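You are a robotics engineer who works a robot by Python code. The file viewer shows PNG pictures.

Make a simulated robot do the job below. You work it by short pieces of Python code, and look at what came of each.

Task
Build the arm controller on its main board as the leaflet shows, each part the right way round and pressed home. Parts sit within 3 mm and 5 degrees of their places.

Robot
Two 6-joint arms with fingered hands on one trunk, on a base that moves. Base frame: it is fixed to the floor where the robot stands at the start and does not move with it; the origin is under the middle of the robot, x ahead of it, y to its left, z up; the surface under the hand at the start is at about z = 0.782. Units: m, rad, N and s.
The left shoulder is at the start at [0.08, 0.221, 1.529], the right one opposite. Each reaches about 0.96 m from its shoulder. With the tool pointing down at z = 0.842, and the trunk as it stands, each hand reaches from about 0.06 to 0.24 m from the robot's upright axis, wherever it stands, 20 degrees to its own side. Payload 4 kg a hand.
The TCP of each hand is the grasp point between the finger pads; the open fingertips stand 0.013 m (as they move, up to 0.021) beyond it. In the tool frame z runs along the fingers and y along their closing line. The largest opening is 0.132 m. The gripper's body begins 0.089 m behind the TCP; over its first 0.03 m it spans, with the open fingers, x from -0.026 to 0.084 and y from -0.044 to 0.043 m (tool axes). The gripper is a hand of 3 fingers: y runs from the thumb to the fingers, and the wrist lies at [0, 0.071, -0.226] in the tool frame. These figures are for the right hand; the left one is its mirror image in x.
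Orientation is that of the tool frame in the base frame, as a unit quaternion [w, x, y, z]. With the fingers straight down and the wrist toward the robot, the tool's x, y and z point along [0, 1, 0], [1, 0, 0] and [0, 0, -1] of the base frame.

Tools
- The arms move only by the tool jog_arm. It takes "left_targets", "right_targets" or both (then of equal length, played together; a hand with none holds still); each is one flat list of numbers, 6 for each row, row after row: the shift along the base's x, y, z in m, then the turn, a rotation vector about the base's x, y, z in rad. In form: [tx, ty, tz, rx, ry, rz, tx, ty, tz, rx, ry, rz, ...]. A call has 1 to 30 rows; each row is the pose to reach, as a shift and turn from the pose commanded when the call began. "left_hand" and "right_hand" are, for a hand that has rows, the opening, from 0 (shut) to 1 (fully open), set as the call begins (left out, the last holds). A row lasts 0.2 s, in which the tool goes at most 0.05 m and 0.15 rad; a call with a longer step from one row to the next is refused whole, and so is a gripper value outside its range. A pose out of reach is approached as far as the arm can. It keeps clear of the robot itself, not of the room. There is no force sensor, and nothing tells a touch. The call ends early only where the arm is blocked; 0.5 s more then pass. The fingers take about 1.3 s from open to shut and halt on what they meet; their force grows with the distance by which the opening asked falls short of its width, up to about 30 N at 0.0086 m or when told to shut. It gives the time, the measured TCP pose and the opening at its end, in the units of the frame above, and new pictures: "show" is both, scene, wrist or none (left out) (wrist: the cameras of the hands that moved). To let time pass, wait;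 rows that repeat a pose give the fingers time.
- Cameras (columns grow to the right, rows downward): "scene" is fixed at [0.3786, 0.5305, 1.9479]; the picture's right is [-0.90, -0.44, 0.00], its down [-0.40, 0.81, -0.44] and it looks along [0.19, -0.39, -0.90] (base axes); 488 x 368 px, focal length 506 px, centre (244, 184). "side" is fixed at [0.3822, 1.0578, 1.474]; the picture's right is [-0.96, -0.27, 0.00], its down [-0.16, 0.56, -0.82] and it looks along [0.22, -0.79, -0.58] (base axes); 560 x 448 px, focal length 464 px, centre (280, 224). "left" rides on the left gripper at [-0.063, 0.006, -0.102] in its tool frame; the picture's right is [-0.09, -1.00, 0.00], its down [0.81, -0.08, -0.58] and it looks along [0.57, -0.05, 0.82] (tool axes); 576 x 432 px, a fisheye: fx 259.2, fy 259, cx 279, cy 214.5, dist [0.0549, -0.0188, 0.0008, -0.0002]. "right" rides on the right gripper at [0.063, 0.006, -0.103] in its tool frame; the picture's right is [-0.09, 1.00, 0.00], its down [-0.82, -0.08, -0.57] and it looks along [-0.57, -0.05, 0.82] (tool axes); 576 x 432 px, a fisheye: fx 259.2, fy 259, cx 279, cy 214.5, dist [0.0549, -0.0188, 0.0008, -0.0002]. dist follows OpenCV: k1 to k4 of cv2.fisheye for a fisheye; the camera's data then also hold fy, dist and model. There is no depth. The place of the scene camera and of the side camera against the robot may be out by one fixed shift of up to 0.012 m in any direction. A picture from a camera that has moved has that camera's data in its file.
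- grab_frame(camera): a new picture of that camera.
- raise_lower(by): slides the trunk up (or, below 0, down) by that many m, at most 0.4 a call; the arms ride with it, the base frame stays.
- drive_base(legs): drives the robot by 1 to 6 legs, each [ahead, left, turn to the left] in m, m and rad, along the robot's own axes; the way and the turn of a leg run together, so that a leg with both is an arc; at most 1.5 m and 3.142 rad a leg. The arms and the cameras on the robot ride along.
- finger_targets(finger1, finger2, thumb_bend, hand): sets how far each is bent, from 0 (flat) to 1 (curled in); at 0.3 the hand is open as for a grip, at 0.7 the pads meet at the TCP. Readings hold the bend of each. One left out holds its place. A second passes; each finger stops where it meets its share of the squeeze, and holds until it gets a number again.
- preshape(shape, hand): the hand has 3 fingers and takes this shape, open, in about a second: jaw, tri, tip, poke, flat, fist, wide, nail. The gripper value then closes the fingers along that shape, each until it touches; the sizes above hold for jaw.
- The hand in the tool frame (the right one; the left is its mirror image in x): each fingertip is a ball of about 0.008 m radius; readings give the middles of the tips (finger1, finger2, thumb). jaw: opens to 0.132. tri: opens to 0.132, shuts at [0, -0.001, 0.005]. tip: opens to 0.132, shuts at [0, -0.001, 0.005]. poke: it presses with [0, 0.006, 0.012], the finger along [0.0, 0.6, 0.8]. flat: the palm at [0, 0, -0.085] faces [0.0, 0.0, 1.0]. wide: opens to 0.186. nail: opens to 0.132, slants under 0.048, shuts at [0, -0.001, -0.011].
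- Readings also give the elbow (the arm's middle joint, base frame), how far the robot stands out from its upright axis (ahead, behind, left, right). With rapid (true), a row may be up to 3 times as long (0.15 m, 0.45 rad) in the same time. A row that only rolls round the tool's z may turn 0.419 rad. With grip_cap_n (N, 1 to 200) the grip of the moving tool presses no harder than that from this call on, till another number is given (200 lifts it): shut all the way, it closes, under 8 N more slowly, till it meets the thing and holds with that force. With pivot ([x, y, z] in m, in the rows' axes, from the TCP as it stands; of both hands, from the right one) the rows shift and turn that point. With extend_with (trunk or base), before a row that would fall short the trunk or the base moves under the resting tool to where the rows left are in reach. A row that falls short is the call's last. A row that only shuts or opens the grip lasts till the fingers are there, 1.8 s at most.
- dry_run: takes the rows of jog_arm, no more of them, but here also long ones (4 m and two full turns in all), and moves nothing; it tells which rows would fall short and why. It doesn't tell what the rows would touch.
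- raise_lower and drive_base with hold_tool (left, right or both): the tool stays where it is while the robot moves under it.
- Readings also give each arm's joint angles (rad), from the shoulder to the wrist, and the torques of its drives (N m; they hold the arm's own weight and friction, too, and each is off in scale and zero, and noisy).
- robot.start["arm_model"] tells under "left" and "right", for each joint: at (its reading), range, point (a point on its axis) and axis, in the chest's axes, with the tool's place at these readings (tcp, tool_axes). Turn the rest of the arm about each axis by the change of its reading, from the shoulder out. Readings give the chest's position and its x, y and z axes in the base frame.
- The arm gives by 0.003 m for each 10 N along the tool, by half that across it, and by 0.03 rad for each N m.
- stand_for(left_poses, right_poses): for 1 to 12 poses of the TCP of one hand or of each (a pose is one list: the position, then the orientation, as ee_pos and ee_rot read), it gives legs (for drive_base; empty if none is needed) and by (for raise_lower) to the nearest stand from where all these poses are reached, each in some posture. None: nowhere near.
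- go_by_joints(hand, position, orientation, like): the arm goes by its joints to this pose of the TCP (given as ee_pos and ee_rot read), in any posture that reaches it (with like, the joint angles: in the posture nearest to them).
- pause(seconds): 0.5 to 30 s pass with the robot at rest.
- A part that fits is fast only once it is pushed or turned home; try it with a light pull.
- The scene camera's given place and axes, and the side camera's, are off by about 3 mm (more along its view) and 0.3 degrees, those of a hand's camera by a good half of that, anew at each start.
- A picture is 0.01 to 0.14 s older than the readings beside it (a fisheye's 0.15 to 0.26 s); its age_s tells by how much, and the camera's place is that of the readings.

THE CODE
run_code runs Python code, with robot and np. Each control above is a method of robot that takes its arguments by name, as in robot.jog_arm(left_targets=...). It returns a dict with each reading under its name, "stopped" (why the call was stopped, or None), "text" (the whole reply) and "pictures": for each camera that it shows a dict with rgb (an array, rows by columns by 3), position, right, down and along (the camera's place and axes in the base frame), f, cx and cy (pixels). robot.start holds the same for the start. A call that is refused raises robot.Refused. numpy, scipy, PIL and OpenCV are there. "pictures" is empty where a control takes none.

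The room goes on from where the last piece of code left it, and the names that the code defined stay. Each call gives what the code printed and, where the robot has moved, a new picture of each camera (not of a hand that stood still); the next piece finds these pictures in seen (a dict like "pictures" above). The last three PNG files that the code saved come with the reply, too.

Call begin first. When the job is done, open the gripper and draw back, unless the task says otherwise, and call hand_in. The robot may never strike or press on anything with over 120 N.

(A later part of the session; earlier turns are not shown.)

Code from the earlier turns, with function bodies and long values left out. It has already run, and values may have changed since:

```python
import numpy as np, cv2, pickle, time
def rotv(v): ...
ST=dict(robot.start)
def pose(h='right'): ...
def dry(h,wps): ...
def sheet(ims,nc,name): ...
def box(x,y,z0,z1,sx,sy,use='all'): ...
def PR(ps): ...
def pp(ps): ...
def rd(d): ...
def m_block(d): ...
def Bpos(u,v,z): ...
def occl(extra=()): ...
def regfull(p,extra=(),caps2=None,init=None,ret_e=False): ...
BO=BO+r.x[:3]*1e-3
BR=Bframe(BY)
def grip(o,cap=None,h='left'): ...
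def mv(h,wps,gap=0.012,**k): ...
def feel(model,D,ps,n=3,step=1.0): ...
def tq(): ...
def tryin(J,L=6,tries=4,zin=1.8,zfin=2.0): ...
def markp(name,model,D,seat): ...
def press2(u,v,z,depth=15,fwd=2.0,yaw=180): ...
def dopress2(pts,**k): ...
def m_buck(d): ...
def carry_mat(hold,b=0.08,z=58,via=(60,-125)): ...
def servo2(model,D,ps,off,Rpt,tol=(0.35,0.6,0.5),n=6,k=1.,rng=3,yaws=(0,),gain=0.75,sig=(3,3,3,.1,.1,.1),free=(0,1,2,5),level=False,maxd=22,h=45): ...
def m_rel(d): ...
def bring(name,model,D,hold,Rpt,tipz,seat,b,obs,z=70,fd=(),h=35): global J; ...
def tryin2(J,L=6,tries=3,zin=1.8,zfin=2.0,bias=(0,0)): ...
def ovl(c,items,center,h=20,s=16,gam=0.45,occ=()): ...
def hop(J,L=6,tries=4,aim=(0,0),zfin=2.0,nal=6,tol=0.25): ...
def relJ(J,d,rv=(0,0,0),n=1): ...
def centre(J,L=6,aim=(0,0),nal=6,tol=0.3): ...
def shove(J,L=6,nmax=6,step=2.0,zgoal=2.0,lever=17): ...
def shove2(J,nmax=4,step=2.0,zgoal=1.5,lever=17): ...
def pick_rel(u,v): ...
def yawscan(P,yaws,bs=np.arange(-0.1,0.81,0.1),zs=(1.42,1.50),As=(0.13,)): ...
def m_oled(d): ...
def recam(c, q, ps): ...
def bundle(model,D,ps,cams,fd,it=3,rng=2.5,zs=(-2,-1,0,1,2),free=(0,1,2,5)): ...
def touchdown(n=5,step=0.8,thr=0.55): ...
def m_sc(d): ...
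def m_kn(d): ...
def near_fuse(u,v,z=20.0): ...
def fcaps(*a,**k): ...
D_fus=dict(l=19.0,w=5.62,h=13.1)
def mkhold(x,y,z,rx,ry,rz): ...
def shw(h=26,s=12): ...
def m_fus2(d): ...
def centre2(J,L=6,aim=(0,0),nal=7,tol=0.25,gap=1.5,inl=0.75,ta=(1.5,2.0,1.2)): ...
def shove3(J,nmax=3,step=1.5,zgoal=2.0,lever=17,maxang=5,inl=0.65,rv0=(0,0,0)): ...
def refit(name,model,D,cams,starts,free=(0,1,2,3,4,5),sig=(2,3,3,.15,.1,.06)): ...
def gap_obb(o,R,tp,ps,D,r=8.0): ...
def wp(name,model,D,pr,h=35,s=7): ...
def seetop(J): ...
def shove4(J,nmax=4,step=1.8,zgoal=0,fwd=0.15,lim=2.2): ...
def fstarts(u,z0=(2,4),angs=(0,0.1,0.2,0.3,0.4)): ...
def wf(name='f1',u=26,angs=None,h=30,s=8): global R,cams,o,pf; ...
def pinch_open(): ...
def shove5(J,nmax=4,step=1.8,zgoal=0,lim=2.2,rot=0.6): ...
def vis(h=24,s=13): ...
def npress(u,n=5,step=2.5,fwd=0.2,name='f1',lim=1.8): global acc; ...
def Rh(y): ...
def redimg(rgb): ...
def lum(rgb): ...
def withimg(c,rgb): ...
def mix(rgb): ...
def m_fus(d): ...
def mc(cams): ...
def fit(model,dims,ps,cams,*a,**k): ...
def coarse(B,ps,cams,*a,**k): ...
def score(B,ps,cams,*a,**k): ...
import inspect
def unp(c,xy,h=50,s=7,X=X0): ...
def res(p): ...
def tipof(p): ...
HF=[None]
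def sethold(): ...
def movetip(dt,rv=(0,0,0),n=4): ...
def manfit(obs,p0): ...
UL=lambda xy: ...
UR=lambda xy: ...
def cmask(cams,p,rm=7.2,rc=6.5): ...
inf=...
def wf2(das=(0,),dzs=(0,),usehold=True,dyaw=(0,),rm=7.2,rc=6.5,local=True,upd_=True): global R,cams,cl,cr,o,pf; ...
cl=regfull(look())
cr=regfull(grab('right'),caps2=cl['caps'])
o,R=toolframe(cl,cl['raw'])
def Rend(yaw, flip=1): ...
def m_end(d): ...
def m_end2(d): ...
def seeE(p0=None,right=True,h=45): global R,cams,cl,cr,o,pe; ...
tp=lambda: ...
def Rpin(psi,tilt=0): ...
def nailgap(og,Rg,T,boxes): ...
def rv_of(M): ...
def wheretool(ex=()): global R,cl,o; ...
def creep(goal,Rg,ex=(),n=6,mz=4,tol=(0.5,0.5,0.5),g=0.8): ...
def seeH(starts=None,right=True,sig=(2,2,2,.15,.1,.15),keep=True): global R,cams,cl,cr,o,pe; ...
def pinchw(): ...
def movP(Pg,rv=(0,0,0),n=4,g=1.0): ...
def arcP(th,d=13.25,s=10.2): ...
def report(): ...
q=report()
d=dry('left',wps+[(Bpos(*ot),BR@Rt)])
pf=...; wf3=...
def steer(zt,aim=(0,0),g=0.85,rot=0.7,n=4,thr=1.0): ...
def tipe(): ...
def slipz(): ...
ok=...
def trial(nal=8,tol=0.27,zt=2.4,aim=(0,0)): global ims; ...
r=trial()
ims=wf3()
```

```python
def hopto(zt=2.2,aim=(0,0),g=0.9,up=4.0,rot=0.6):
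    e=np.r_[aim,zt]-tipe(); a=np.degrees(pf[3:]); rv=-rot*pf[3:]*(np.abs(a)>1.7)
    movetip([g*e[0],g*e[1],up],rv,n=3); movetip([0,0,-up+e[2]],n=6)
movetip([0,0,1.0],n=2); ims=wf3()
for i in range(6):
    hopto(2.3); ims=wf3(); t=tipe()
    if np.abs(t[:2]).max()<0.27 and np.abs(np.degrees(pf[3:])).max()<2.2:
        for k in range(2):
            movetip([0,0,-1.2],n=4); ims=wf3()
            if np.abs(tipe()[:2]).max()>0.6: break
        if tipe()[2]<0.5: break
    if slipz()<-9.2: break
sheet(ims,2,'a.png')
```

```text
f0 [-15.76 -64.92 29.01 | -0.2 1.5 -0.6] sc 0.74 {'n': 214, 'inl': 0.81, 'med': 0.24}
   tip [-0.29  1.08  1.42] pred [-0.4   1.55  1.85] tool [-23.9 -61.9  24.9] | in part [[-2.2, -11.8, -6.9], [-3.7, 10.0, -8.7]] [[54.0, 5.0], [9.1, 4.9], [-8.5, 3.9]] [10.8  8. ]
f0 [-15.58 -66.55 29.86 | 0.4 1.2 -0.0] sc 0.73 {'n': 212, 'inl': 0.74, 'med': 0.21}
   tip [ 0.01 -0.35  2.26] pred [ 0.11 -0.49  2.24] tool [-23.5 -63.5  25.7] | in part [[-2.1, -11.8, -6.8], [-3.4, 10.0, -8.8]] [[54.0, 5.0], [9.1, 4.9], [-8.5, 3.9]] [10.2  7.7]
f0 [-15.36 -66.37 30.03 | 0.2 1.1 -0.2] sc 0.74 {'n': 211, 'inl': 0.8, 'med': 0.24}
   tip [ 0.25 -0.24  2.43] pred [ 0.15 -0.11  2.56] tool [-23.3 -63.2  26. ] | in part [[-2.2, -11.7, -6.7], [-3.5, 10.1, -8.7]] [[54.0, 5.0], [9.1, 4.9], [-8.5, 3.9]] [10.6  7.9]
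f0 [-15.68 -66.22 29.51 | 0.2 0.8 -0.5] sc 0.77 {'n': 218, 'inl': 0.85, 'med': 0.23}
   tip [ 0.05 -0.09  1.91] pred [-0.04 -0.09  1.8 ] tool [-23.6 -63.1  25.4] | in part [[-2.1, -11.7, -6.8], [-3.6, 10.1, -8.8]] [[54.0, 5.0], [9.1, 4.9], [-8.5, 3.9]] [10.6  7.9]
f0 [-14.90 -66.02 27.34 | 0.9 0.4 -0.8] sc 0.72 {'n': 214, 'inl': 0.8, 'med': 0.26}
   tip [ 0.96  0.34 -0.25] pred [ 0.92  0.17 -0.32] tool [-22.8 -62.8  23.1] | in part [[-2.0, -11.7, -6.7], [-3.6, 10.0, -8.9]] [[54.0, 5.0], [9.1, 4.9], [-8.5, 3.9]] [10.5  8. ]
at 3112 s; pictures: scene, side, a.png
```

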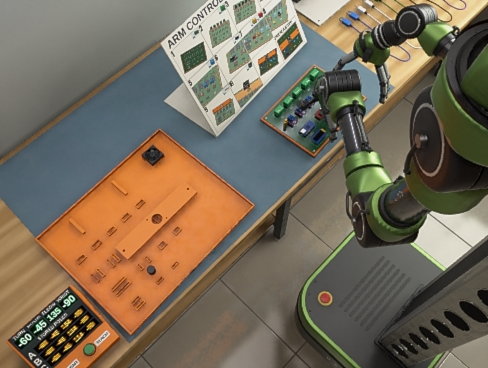

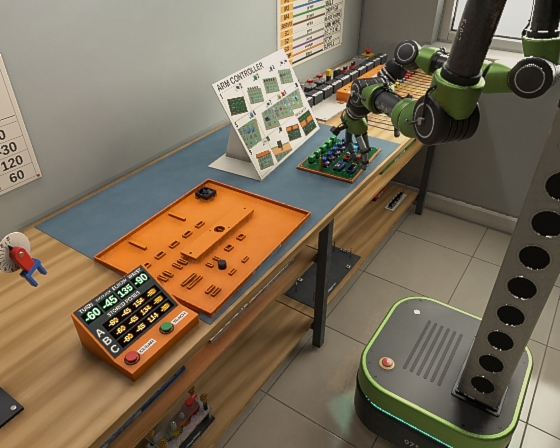

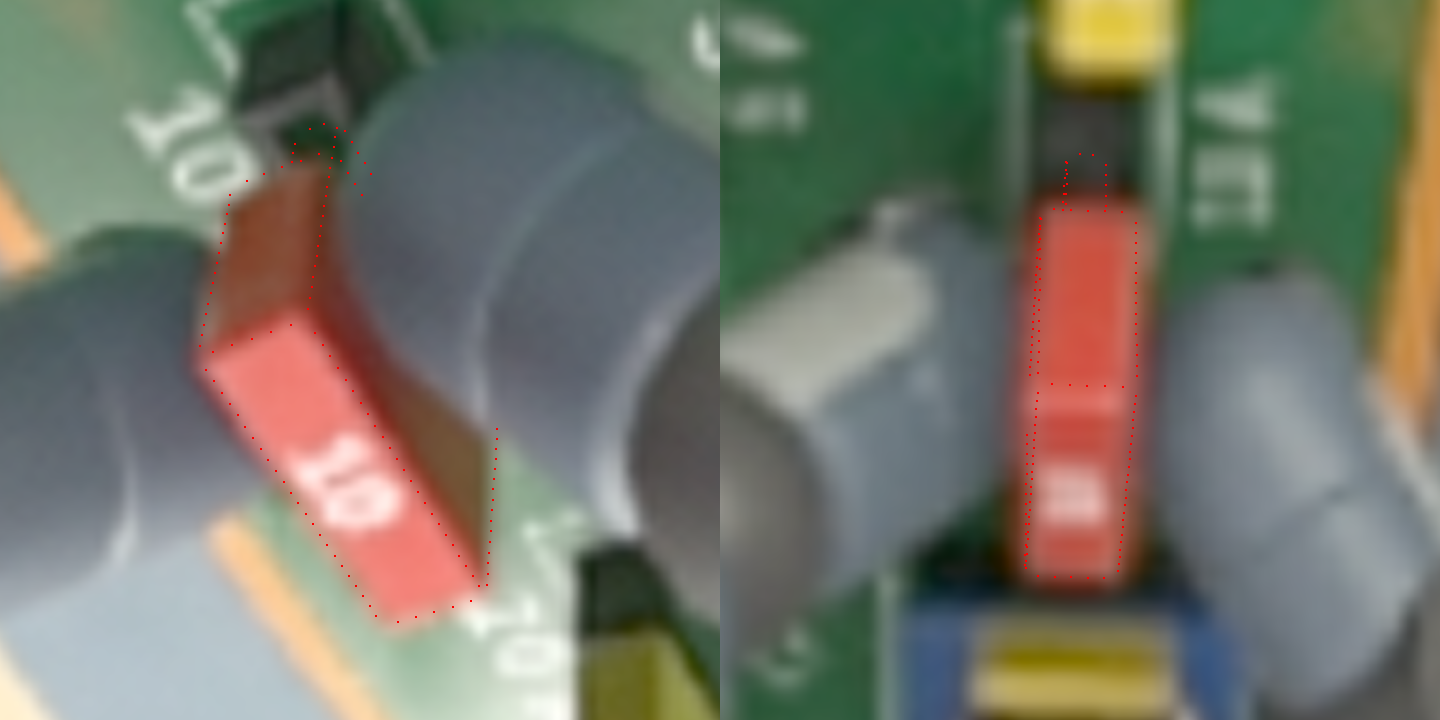

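```python
ims=wf3(); print(cl['rms'],cl['nfeat'],cr['rms'],cr['nfeat'])
t=tipe(); movetip([-0.3*t[0],-0.3*t[1],-1.0],n=4); ims+=wf3(); sheet(ims,2,'a.png')
```

```text
f0 [-14.94 -66.05 27.40 | 0.8 0.3 -1.0] sc 0.73 {'n': 213, 'inl': 0.82, 'med': 0.25}
   tip [ 0.95  0.26 -0.2 ] pred [ 0.93  0.33 -0.21] tool [-22.8 -62.8  23.2] | in part [[-2.0, -11.7, -6.8], [-3.7, 10.0, -8.9]] [[54.0, 5.0], [9.1, 4.9], [-8.5, 3.9]] [10.8  7.8]
0.07603514274610802 7 0.42072042705214263 15
f0 [-17.09 -66.56 26.65 | 0.6 -6.4 -0.1] sc 0.74 {'n': 213, 'inl': 0.83, 'med': 0.21}
   tip [ 1.1  -0.33 -0.83] pred [-0.12  0.02 -1.69] tool [-23.9 -63.1  21.7] | in part [[-2.0, -11.4, -7.3], [-3.5, 10.4, -9.3]] [[54.0, 5.0], [9.1, 4.9], [-8.5, 3.9]] [9.9 7.5]
at 3115 s; pictures: scene, side, a.png
```

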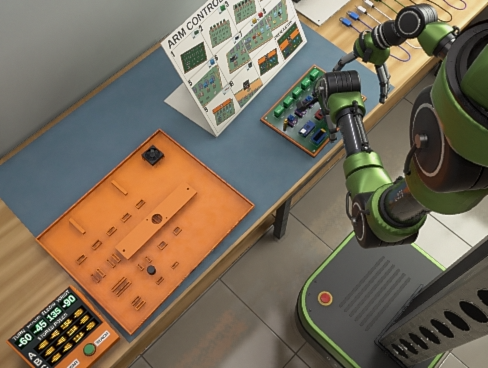

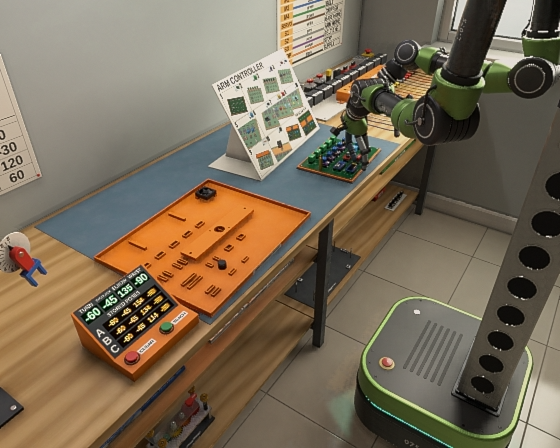

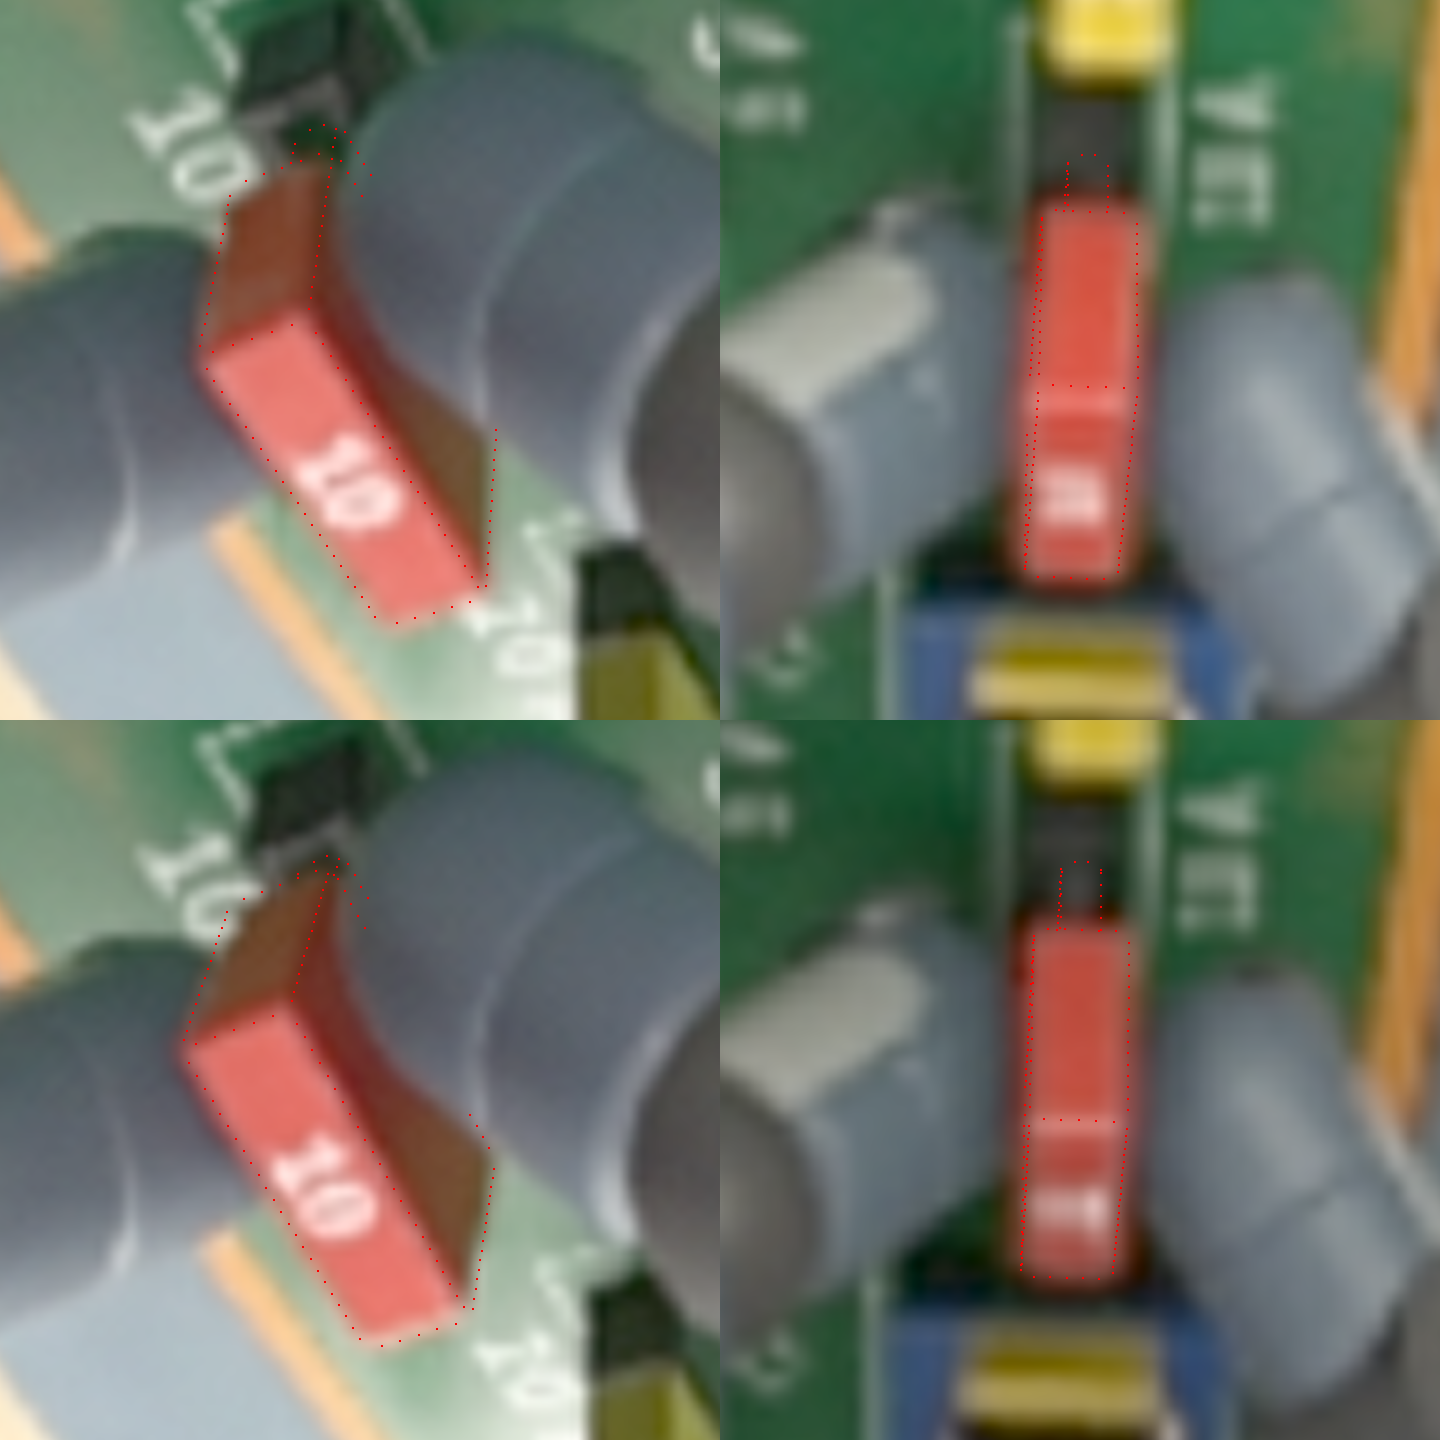

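```python
movetip([-0.2,0.1,0.7],n=3); movetip([-0.9,0.1,0.0],n=3); ims=wf3(); print(cl['rms'],cl['nfeat'])
t=tipe()
if abs(t[0])<0.5 and t[2]<0.6:
    movetip([-0.5*t[0],-0.5*t[1],-1.3],rv=[0,-0.5*pf[4],0],n=5); ims+=wf3()
sheet(ims,2,'a.png')
```

```text
f0 [-17.00 -66.27 26.63 | 2.4 -4.4 0.0] sc 0.72 {'n': 215, 'inl': 0.81, 'med': 0.23}
   tip [ 0.51  0.6  -0.89] pred [ 0.8  -0.06 -0.29] tool [-24.2 -62.8  22.2] | in part [[-2.1, -11.6, -6.5], [-3.6, 10.1, -9.1]] [[54.0, 5.0], [9.1, 4.9], [-8.5, 3.9]] [10.5  7.9]
0.0636897642692827 7
at 3117 s; pictures: scene, side, a.png
```

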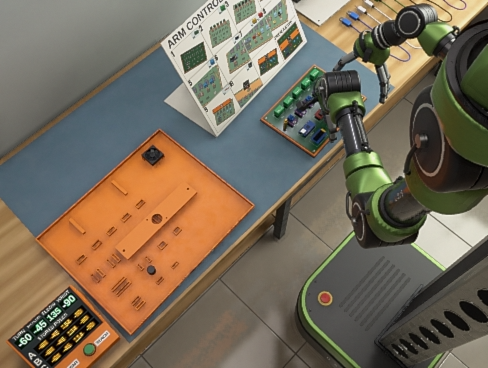

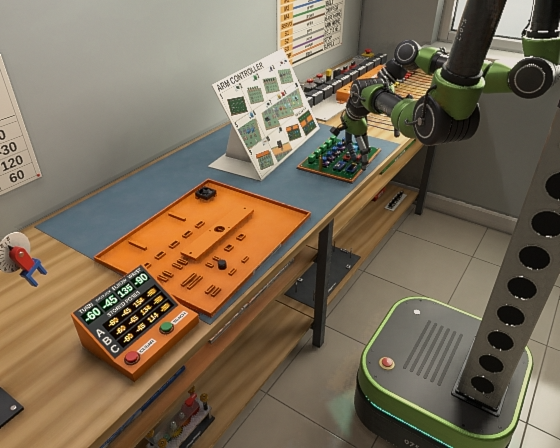

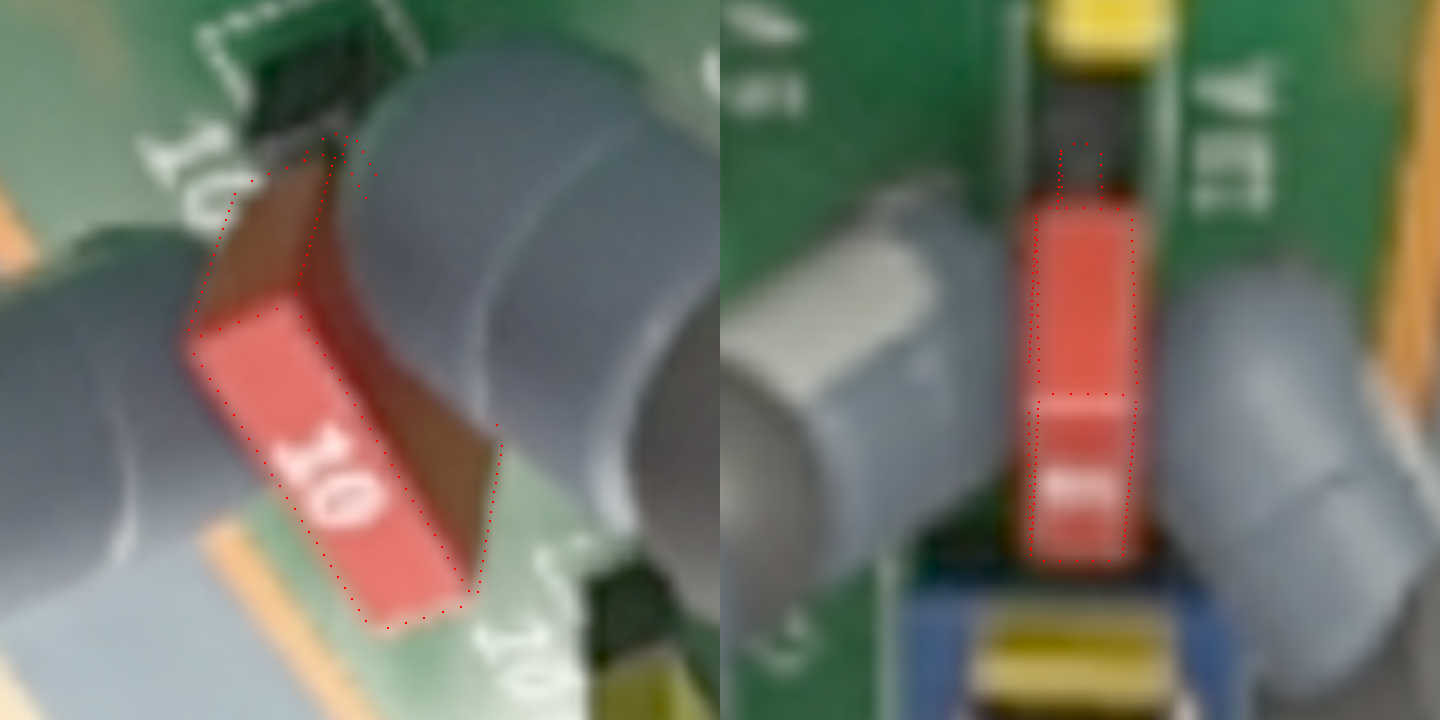

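```python
movetip([-0.5,-0.1,0.1],rv=np.radians([0,2,0]),n=3); ims=wf3()
movetip([0,0,-1.0],n=4); ims+=wf3(); sheet(ims,2,'a.png')
```

```text
f0 [-17.32 -66.34 27.70 | 3.4 -3.6 0.3] sc 0.64 {'n': 202, 'inl': 0.63, 'med': 0.31}
   tip [-0.09  0.88  0.17] pred [-0.43  0.38 -0.05] tool [-24.6 -63.   23.4] | in part [[-2.2, -11.8, -6.3], [-3.7, 9.8, -9.4]] [[54.0, 5.0], [9.1, 4.9], [-8.5, 3.9]] [10.7  7.9]
f0 [-17.28 -66.80 27.83 | 3.9 -4.3 2.2] sc 0.69 {'n': 200, 'inl': 0.71, 'med': 0.2}
   tip [0.14 0.64 0.33] pred [ 0.2   0.52 -0.2 ] tool [-24.3 -63.3  23. ] | in part [[-2.5, -11.8, -6.7], [-3.2, 9.9, -10.0]] [[54.0, 5.0], [9.1, 4.9], [-8.5, 3.9]] [10.1  7.4]
at 3119 s; pictures: scene, side, a.png
```

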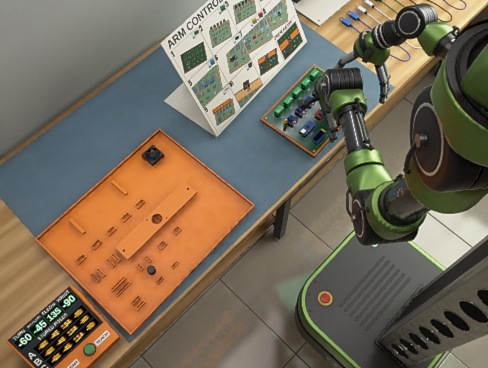

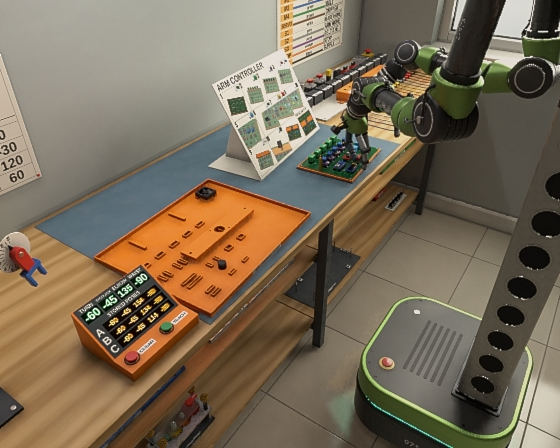

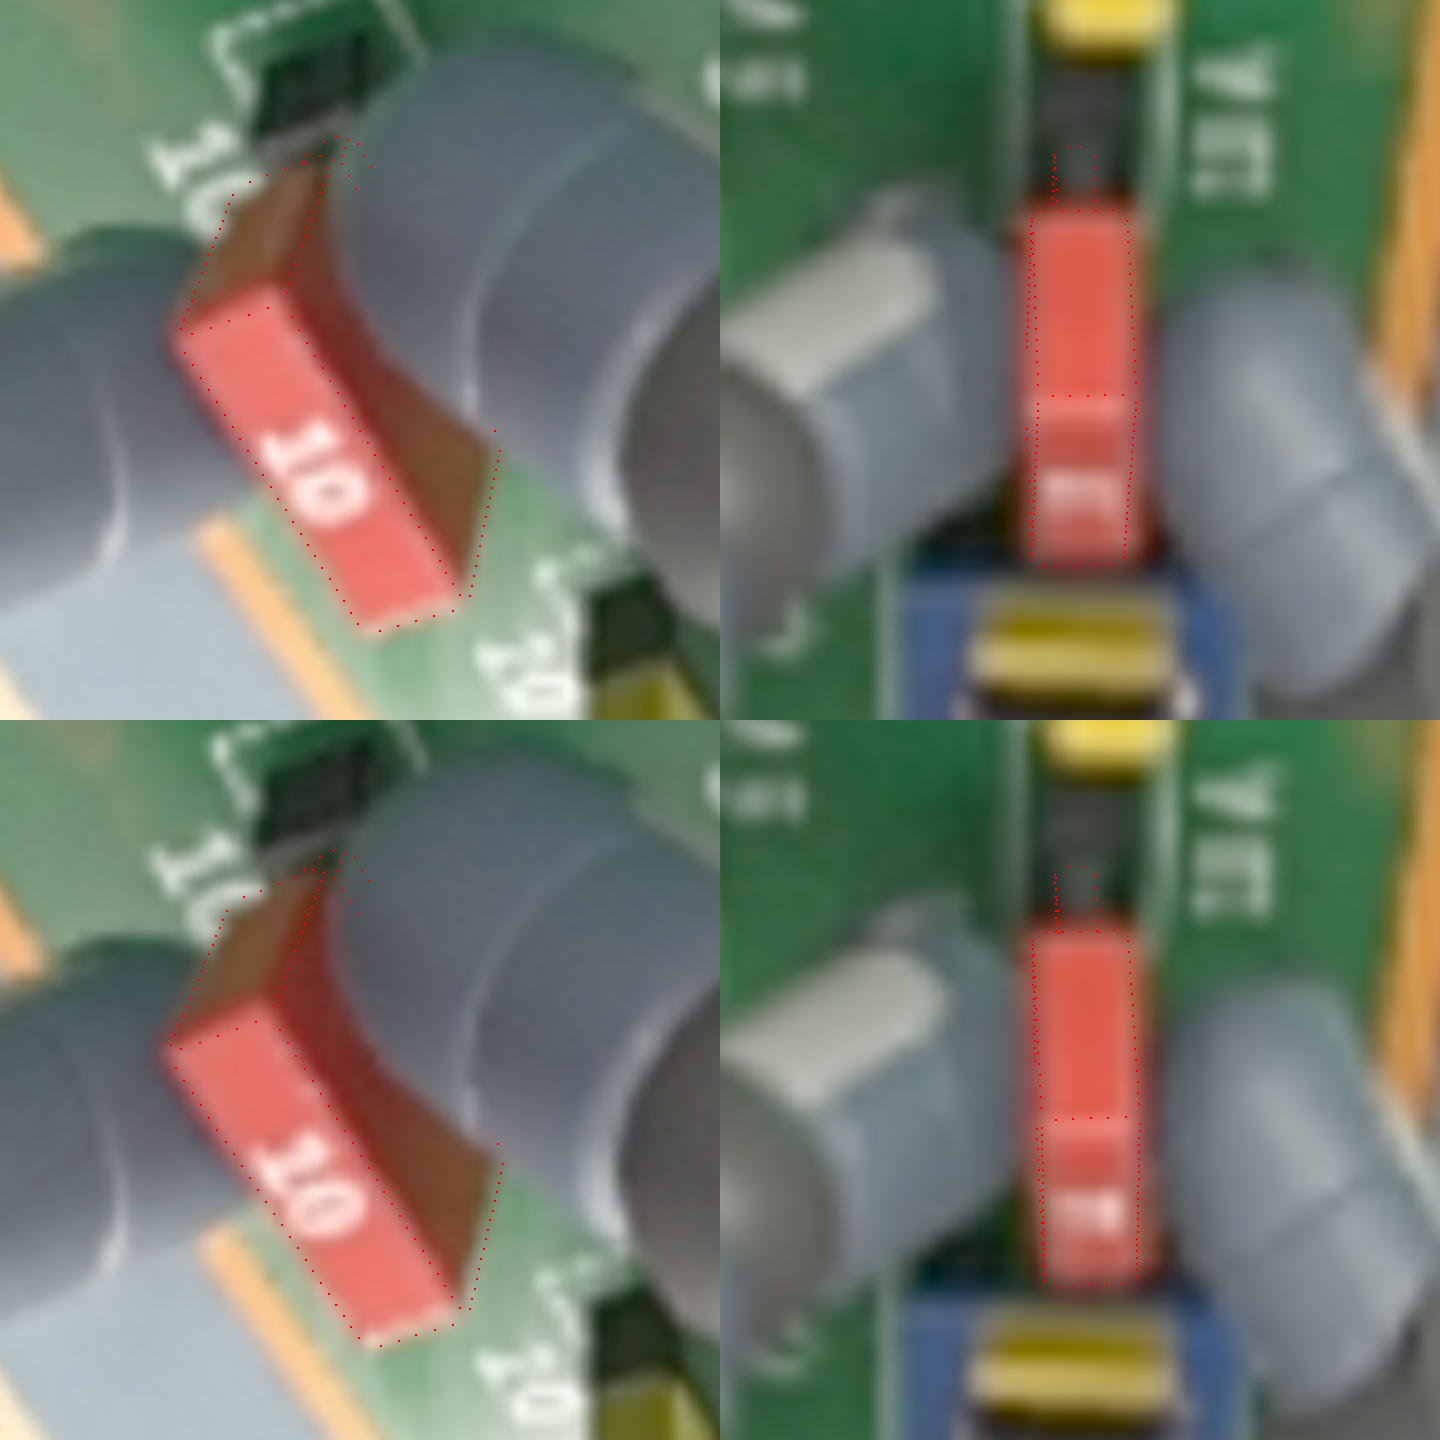

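```python
ims=wf3(starts=((0,0,0),(0,-3,0),(0,-6,0),(-3,-3,0),(-3,-6,-2),(0,3,0)))
print(cl['rms'],cl['nfeat'],cl['info'],cr['info'])
p,R0=pose('left'); print('robot tcp in board',(BR.T@(p-BO)*1000).round(1),'rot diff',np.degrees(rv_of(R@(BR.T@R0).T)).round(2))
S=[box(-16,-66.05,0,8,18.05,6.3),box(26,-66.05,0,8,18.05,6.3)]; z6=np.zeros(6)
sheet([ovl(dict(c,caps=[]),[(m_fus(D_fus),pf),(S+[box(-16,-66.05,7.9,8.01,15.1,3.3)],z6)],[-19,-66,12],h=h_,s=s_,gam=0.5) for c,h_,s_ in((cl,28,15),(cr,20,21))],2,'a.png')
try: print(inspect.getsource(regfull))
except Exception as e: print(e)
```

```text
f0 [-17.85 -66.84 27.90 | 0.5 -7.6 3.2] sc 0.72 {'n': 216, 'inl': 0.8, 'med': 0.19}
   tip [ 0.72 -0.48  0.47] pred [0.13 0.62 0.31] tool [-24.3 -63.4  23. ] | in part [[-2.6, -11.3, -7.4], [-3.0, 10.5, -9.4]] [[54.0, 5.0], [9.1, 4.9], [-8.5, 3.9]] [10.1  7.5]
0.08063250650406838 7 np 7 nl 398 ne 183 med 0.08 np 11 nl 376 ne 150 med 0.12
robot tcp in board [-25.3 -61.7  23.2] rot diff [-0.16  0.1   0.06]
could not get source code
at 3120 s; pictures: scene, side, a.png
```

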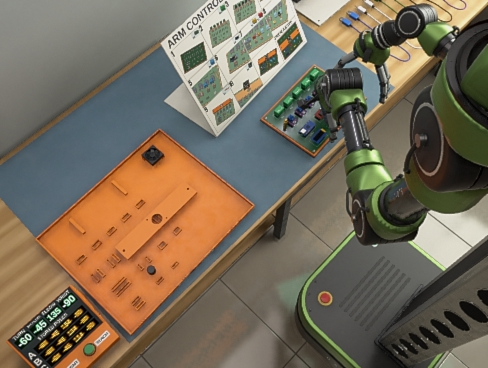

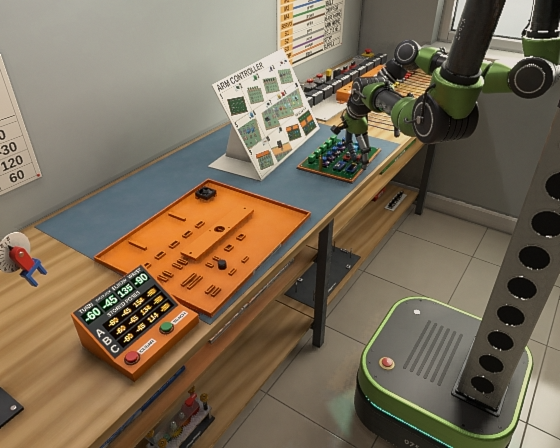

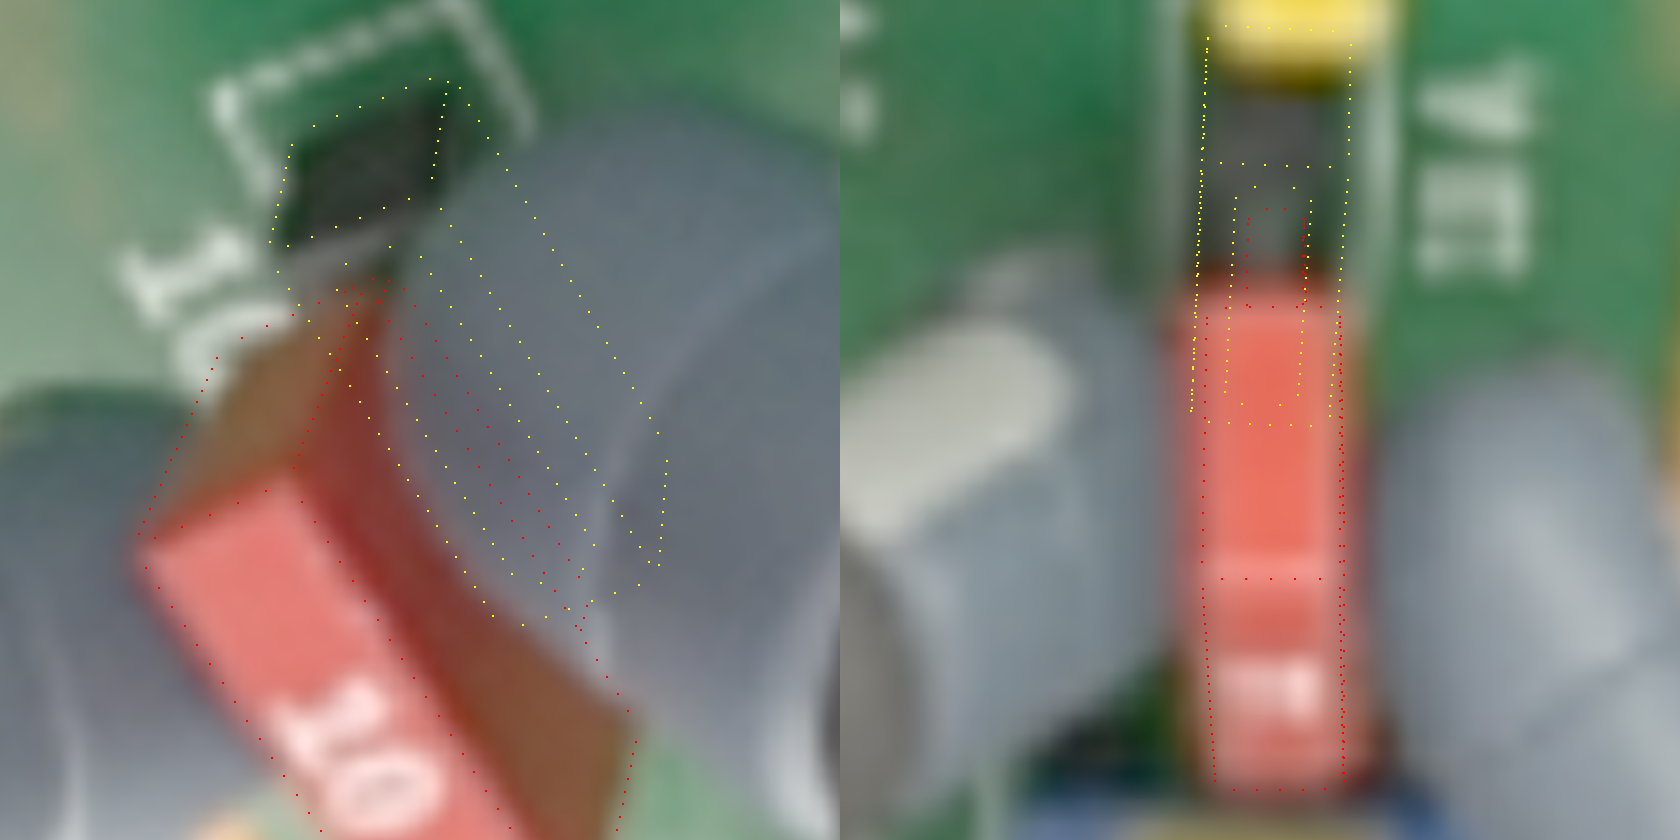

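```python
MS=((0,0,0),(0,-3,0),(0,3,0),(-3,0,0),(3,0,0))
movetip([0,0,4.0],n=4); ims=wf3(MS)
movetip([0,0,1.0],rv=-0.9*pf[3:],n=5); ims=wf3(MS)
Hs=[HF[0]]
for i in range(2):
    hopto(3.0,aim=(0.8,0.2)); ims=wf3(MS); Hs.append(HF[0])
for h_ in Hs: print((h_[0]+h_[1]@np.array([0,0,-19.6])).round(2),np.degrees(rv_of(h_[1]@Hs[0][1].T)).round(1))
sheet(ims,2,'a.png')
```

```text
f0 [-17.64 -66.15 30.28 | -2.3 -3.8 1.1] sc 0.79 {'n': 220, 'inl': 0.85, 'med': 0.16}
   tip [-0.33 -0.84  2.73] pred [ 0.06 -0.08  3.54] tool [-25.  -63.   26.1] | in part [[-2.5, -11.3, -7.4], [-3.6, 10.6, -8.3]] [[54.0, 5.0], [9.1, 4.9], [-8.5, 3.9]] [10.8  7.8]
f0 [-15.80 -66.18 31.27 | 1.5 -0.0 -0.5] sc 0.72 {'n': 215, 'inl': 0.76, 'med': 0.26}
   tip [0.21 0.38 3.68] pred [ 0.26 -0.15  3.75] tool [-23.4 -62.7  27.7] | in part [[-2.4, -11.5, -7.0], [-3.7, 10.3, -8.6]] [[54.0, 5.0], [9.1, 4.9], [-8.5, 3.9]] [11.3  7.8]
f0 [-15.88 -66.51 32.07 | 0.9 -0.4 0.2] sc 0.76 {'n': 220, 'inl': 0.83, 'med': 0.19}
   tip [ 0.25 -0.15  4.47] pred [ 0.26 -0.04  4.37] tool [-23.3 -63.1  28.4] | in part [[-2.5, -11.5, -7.2], [-3.5, 10.4, -8.5]] [[54.0, 5.0], [9.1, 4.9], [-8.5, 3.9]] [10.9  7.6]
f0 [-14.71 -66.43 29.45 | 0.8 -0.3 -0.1] sc 0.75 {'n': 216, 'inl': 0.82, 'med': 0.21}
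   tip [ 1.4  -0.11  1.85] pred [ 1.35 -0.08  1.85] tool [-22.2 -63.   25.8] | in part [[-2.5, -11.5, -7.2], [-3.6, 10.4, -8.5]] [[54.0, 5.0], [9.1, 4.9], [-8.5, 3.9]] [11.2  7.8]
[ 7.58 -3.24 15.98] [0. 0. 0.]
[ 7.64 -3.14 15.89] [-0.3  0.7 -0.7]
[ 7.7  -3.15 15.9 ] [-0.4  0.7 -0.4]
at 3129 s; pictures: scene, left, side, a.png
```

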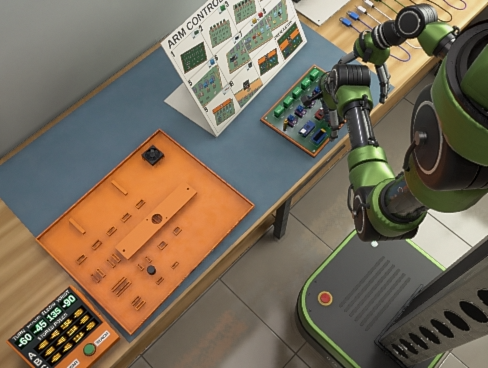

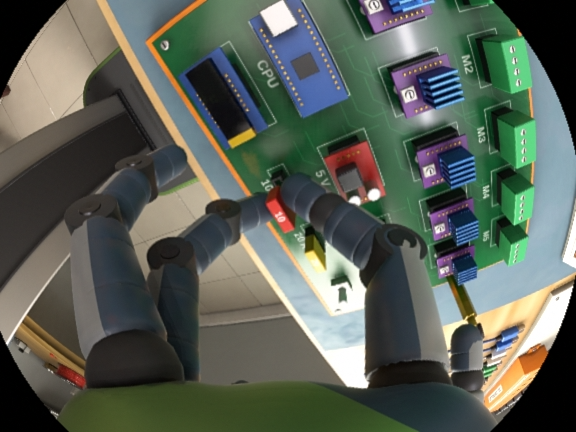

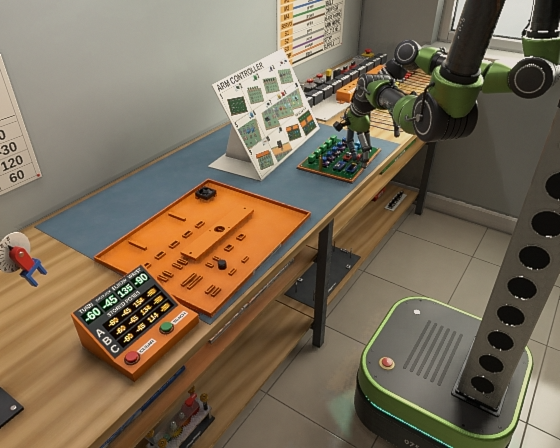

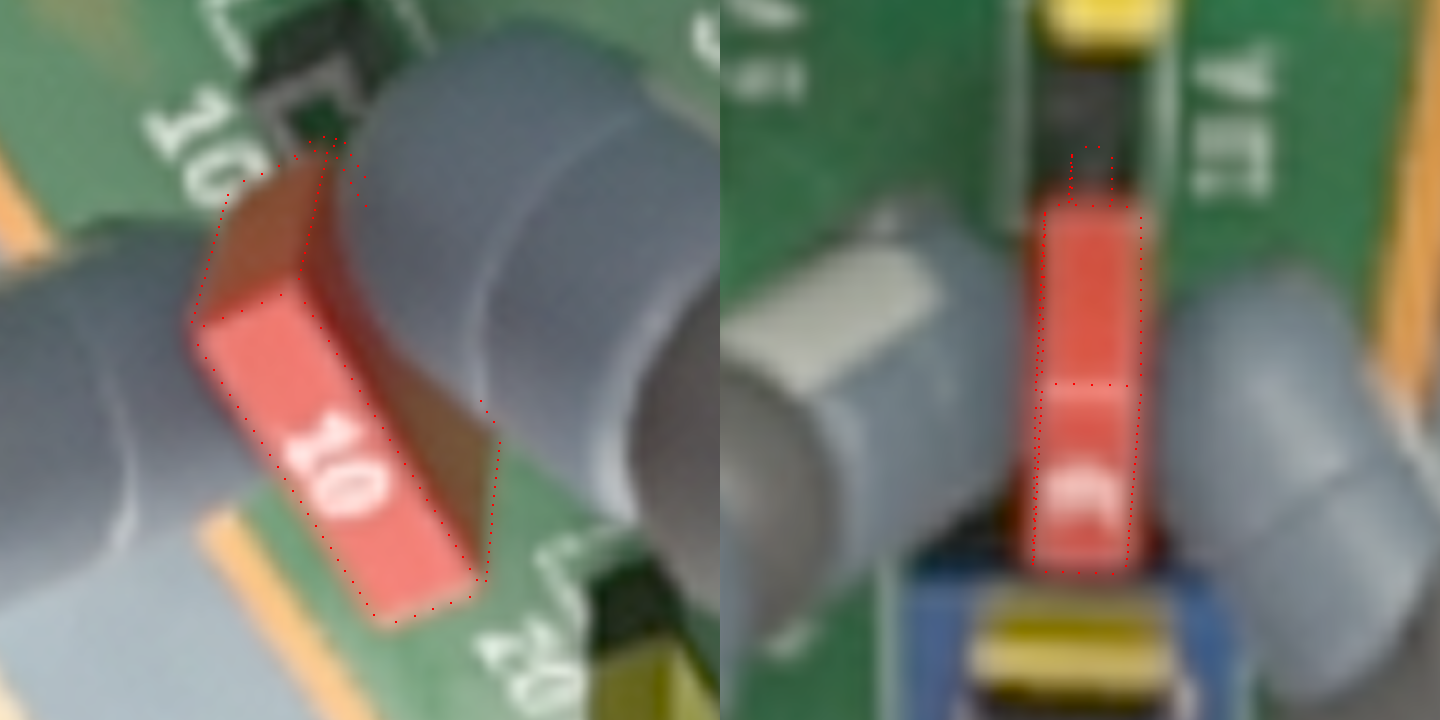

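```python
movetip([-1.0,0,5.0],n=4); ims=wf3(MS); V=[cl,cr]
pr0,Rr0=pose('right'); Cw=Bpos(-16,-66,0)
def rpose(a,dr=0,dz=0):
    M=rotv(np.array([0,0,np.radians(a)])); return Cw+M@(pr0-Cw+BR@np.array([dr,0,dz])/1000),M@Rr0
print(dry('right',[rpose(-15),rpose(-32)]))
mv('right',[rpose(-15),rpose(-32)],step=0.015,astep=0.06)
ims+=wf3(MS); V+=[cr]; print(cr['position'].round(1),cr['info'])
def m_fus3(d): return [box(0,0,-d['h'],0,d['l'],d['w']),box(0,0,-d['h']-d['p'],-d['h'],d['pl'],2.4,'notop')]
D3=dict(D_fus,p=6.5,pl=14.3)
q,d,inf=fit(m_block,D_fus,pf,V,free=(0,1,2,3,4,5),sig=(1,1,2,.05,.05,.05),srchs=(1.5,1.2,1),occ=occl(),fd=('l','w','h')); print(pp(q),rd(d),inf,(q[:3]+PR(q)@np.array([0,0,-d['h']-6.5])-[-16,-66.05,8]).round(2))
sheet(ims,2,'a.png')
```

```text
f0 [-16.02 -66.77 34.41 | 1.2 -0.9 0.8] sc 0.73 {'n': 211, 'inl': 0.78, 'med': 0.17}
   tip [ 0.27 -0.3   6.82] pred [ 0.07 -0.39  7.08] tool [-23.6 -63.3  31. ] | in part [[-2.7, -11.4, -6.8], [-3.6, 10.4, -8.3]] [[54.0, 5.0], [9.1, 4.9], [-8.5, 3.9]] [11.1  7.8]
right hand would fall short: row 1, 2 (row 1: joint 6 at its end (1 is at the shoulder); short by 0.005 m and 0.052 rad; another posture of the arm reaches the last pose; with extend_with the robot looks for a place from which the rows are in reach)
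right fingertips at the last pose, as now bent (base frame): [[0.358, -0.278, 0.861], [0.371, -0.259, 0.867], [0.486, -0.355, 0.865]]
Traceback (most recent call last):
  File "code364", line 6, in <module>
    mv('right',[rpose(-15),rpose(-32)],step=0.015,astep=0.06)
    ~~^^^^^^^^^^^^^^^^^^^^^^^^^^^^^^^^^^^^^^^^^^^^^^^^^^^^^^^
AssertionError: {'err': 0.2089, 'minmargin': 0.0, 'endmargin': 0.0, 'maxstep': np.float64(0.13), 'q': array([-0.0917, -0.4363,  0.    ,  2.0588, -0.1043, -0.8978,  3.002 ]), 'n': 6}
at 3131 s; pictures: scene, left, side
```

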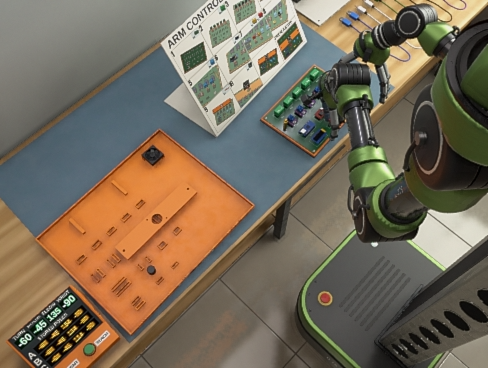

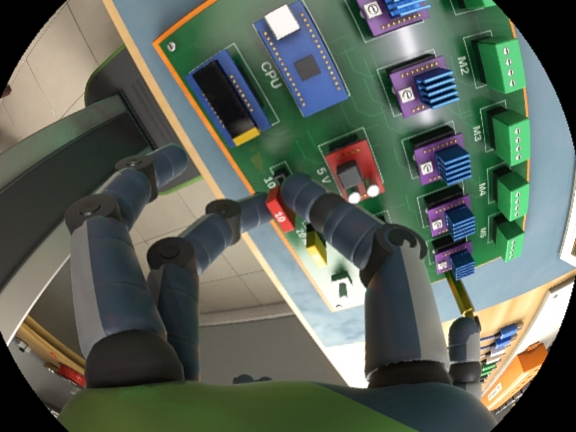

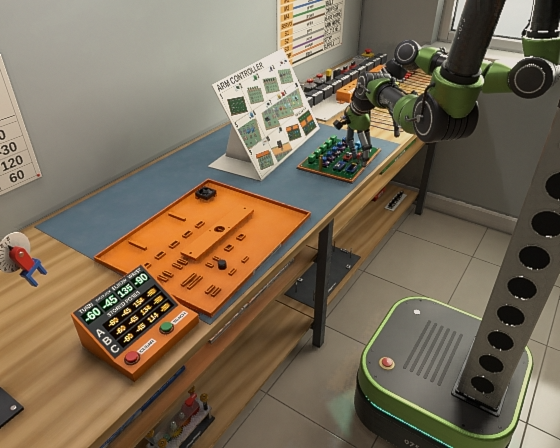

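```python
cand=[(-25,-115,0,8),(-15,-105,0,5),(0,-95,0,0),(0,-80,0,8)]
for du,dv,dz,ya in cand:
    w_=(pr0+BR@np.array([du,dv,dz])/1000,rotv(np.array([0,0,np.radians(ya)]))@Rr0); d=dry('right',[w_]); print(du,dv,ya,str(d)[:150])
    if 'every row is in reach' in str(d): break
grip(0.25,200,'right'); mv('right',[w_],step=0.015,astep=0.06)
ims=ims[:2]+wf3(MS); V+=[cr]; print(cr['position'].round(1),cr['info'])
q,d,inf=fit(m_block,D_fus,pf,[cl,V[1],cr],free=(0,1,2,3,4,5),sig=(1,1,2,.05,.05,.05),srchs=(1.5,1.2,1),occ=occl(),fd=('l','w','h')); print(pp(q),rd(d),inf,(q[:3]+PR(q)@np.array([0,0,-d['h']-6.5])-[-16,-66.05,8]).round(2))
sheet(ims,2,'a.png')
```

```text
-25 -115 8 every row is in reach
right fingertips at the last pose, as now bent (base frame): [[0.292, -0.306, 0.861], [0.29, -0.283, 0.867], [0.439, -0.284, 0.8
f0 [-16.16 -66.74 34.70 | -0.6 -0.5 -0.3] sc 0.75 {'n': 196, 'inl': 0.81, 'med': 0.17}
   tip [-0.   -0.88  7.11] pred [ 0.28 -0.32  6.8 ] tool [-23.6 -63.3  31. ] | in part [[-2.3, -11.3, -7.5], [-3.6, 10.5, -8.3]] [[54.0, 5.0], [9.1, 4.9], [-8.5, 3.9]] [10.8  7.9]
[ 143.5 -166.8  161.9] np 10 nl 314 ne 194 med 0.10
[-16.27 -66.74 34.64 | 0.8 -0.6 0.4] {'l': 18.39, 'w': 5.71, 'h': 13.45} {'n': 310, 'inl': 0.83, 'med': 0.19} [-0.06 -0.41  6.69]
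at 3136 s; pictures: scene, right, side, a.png
```

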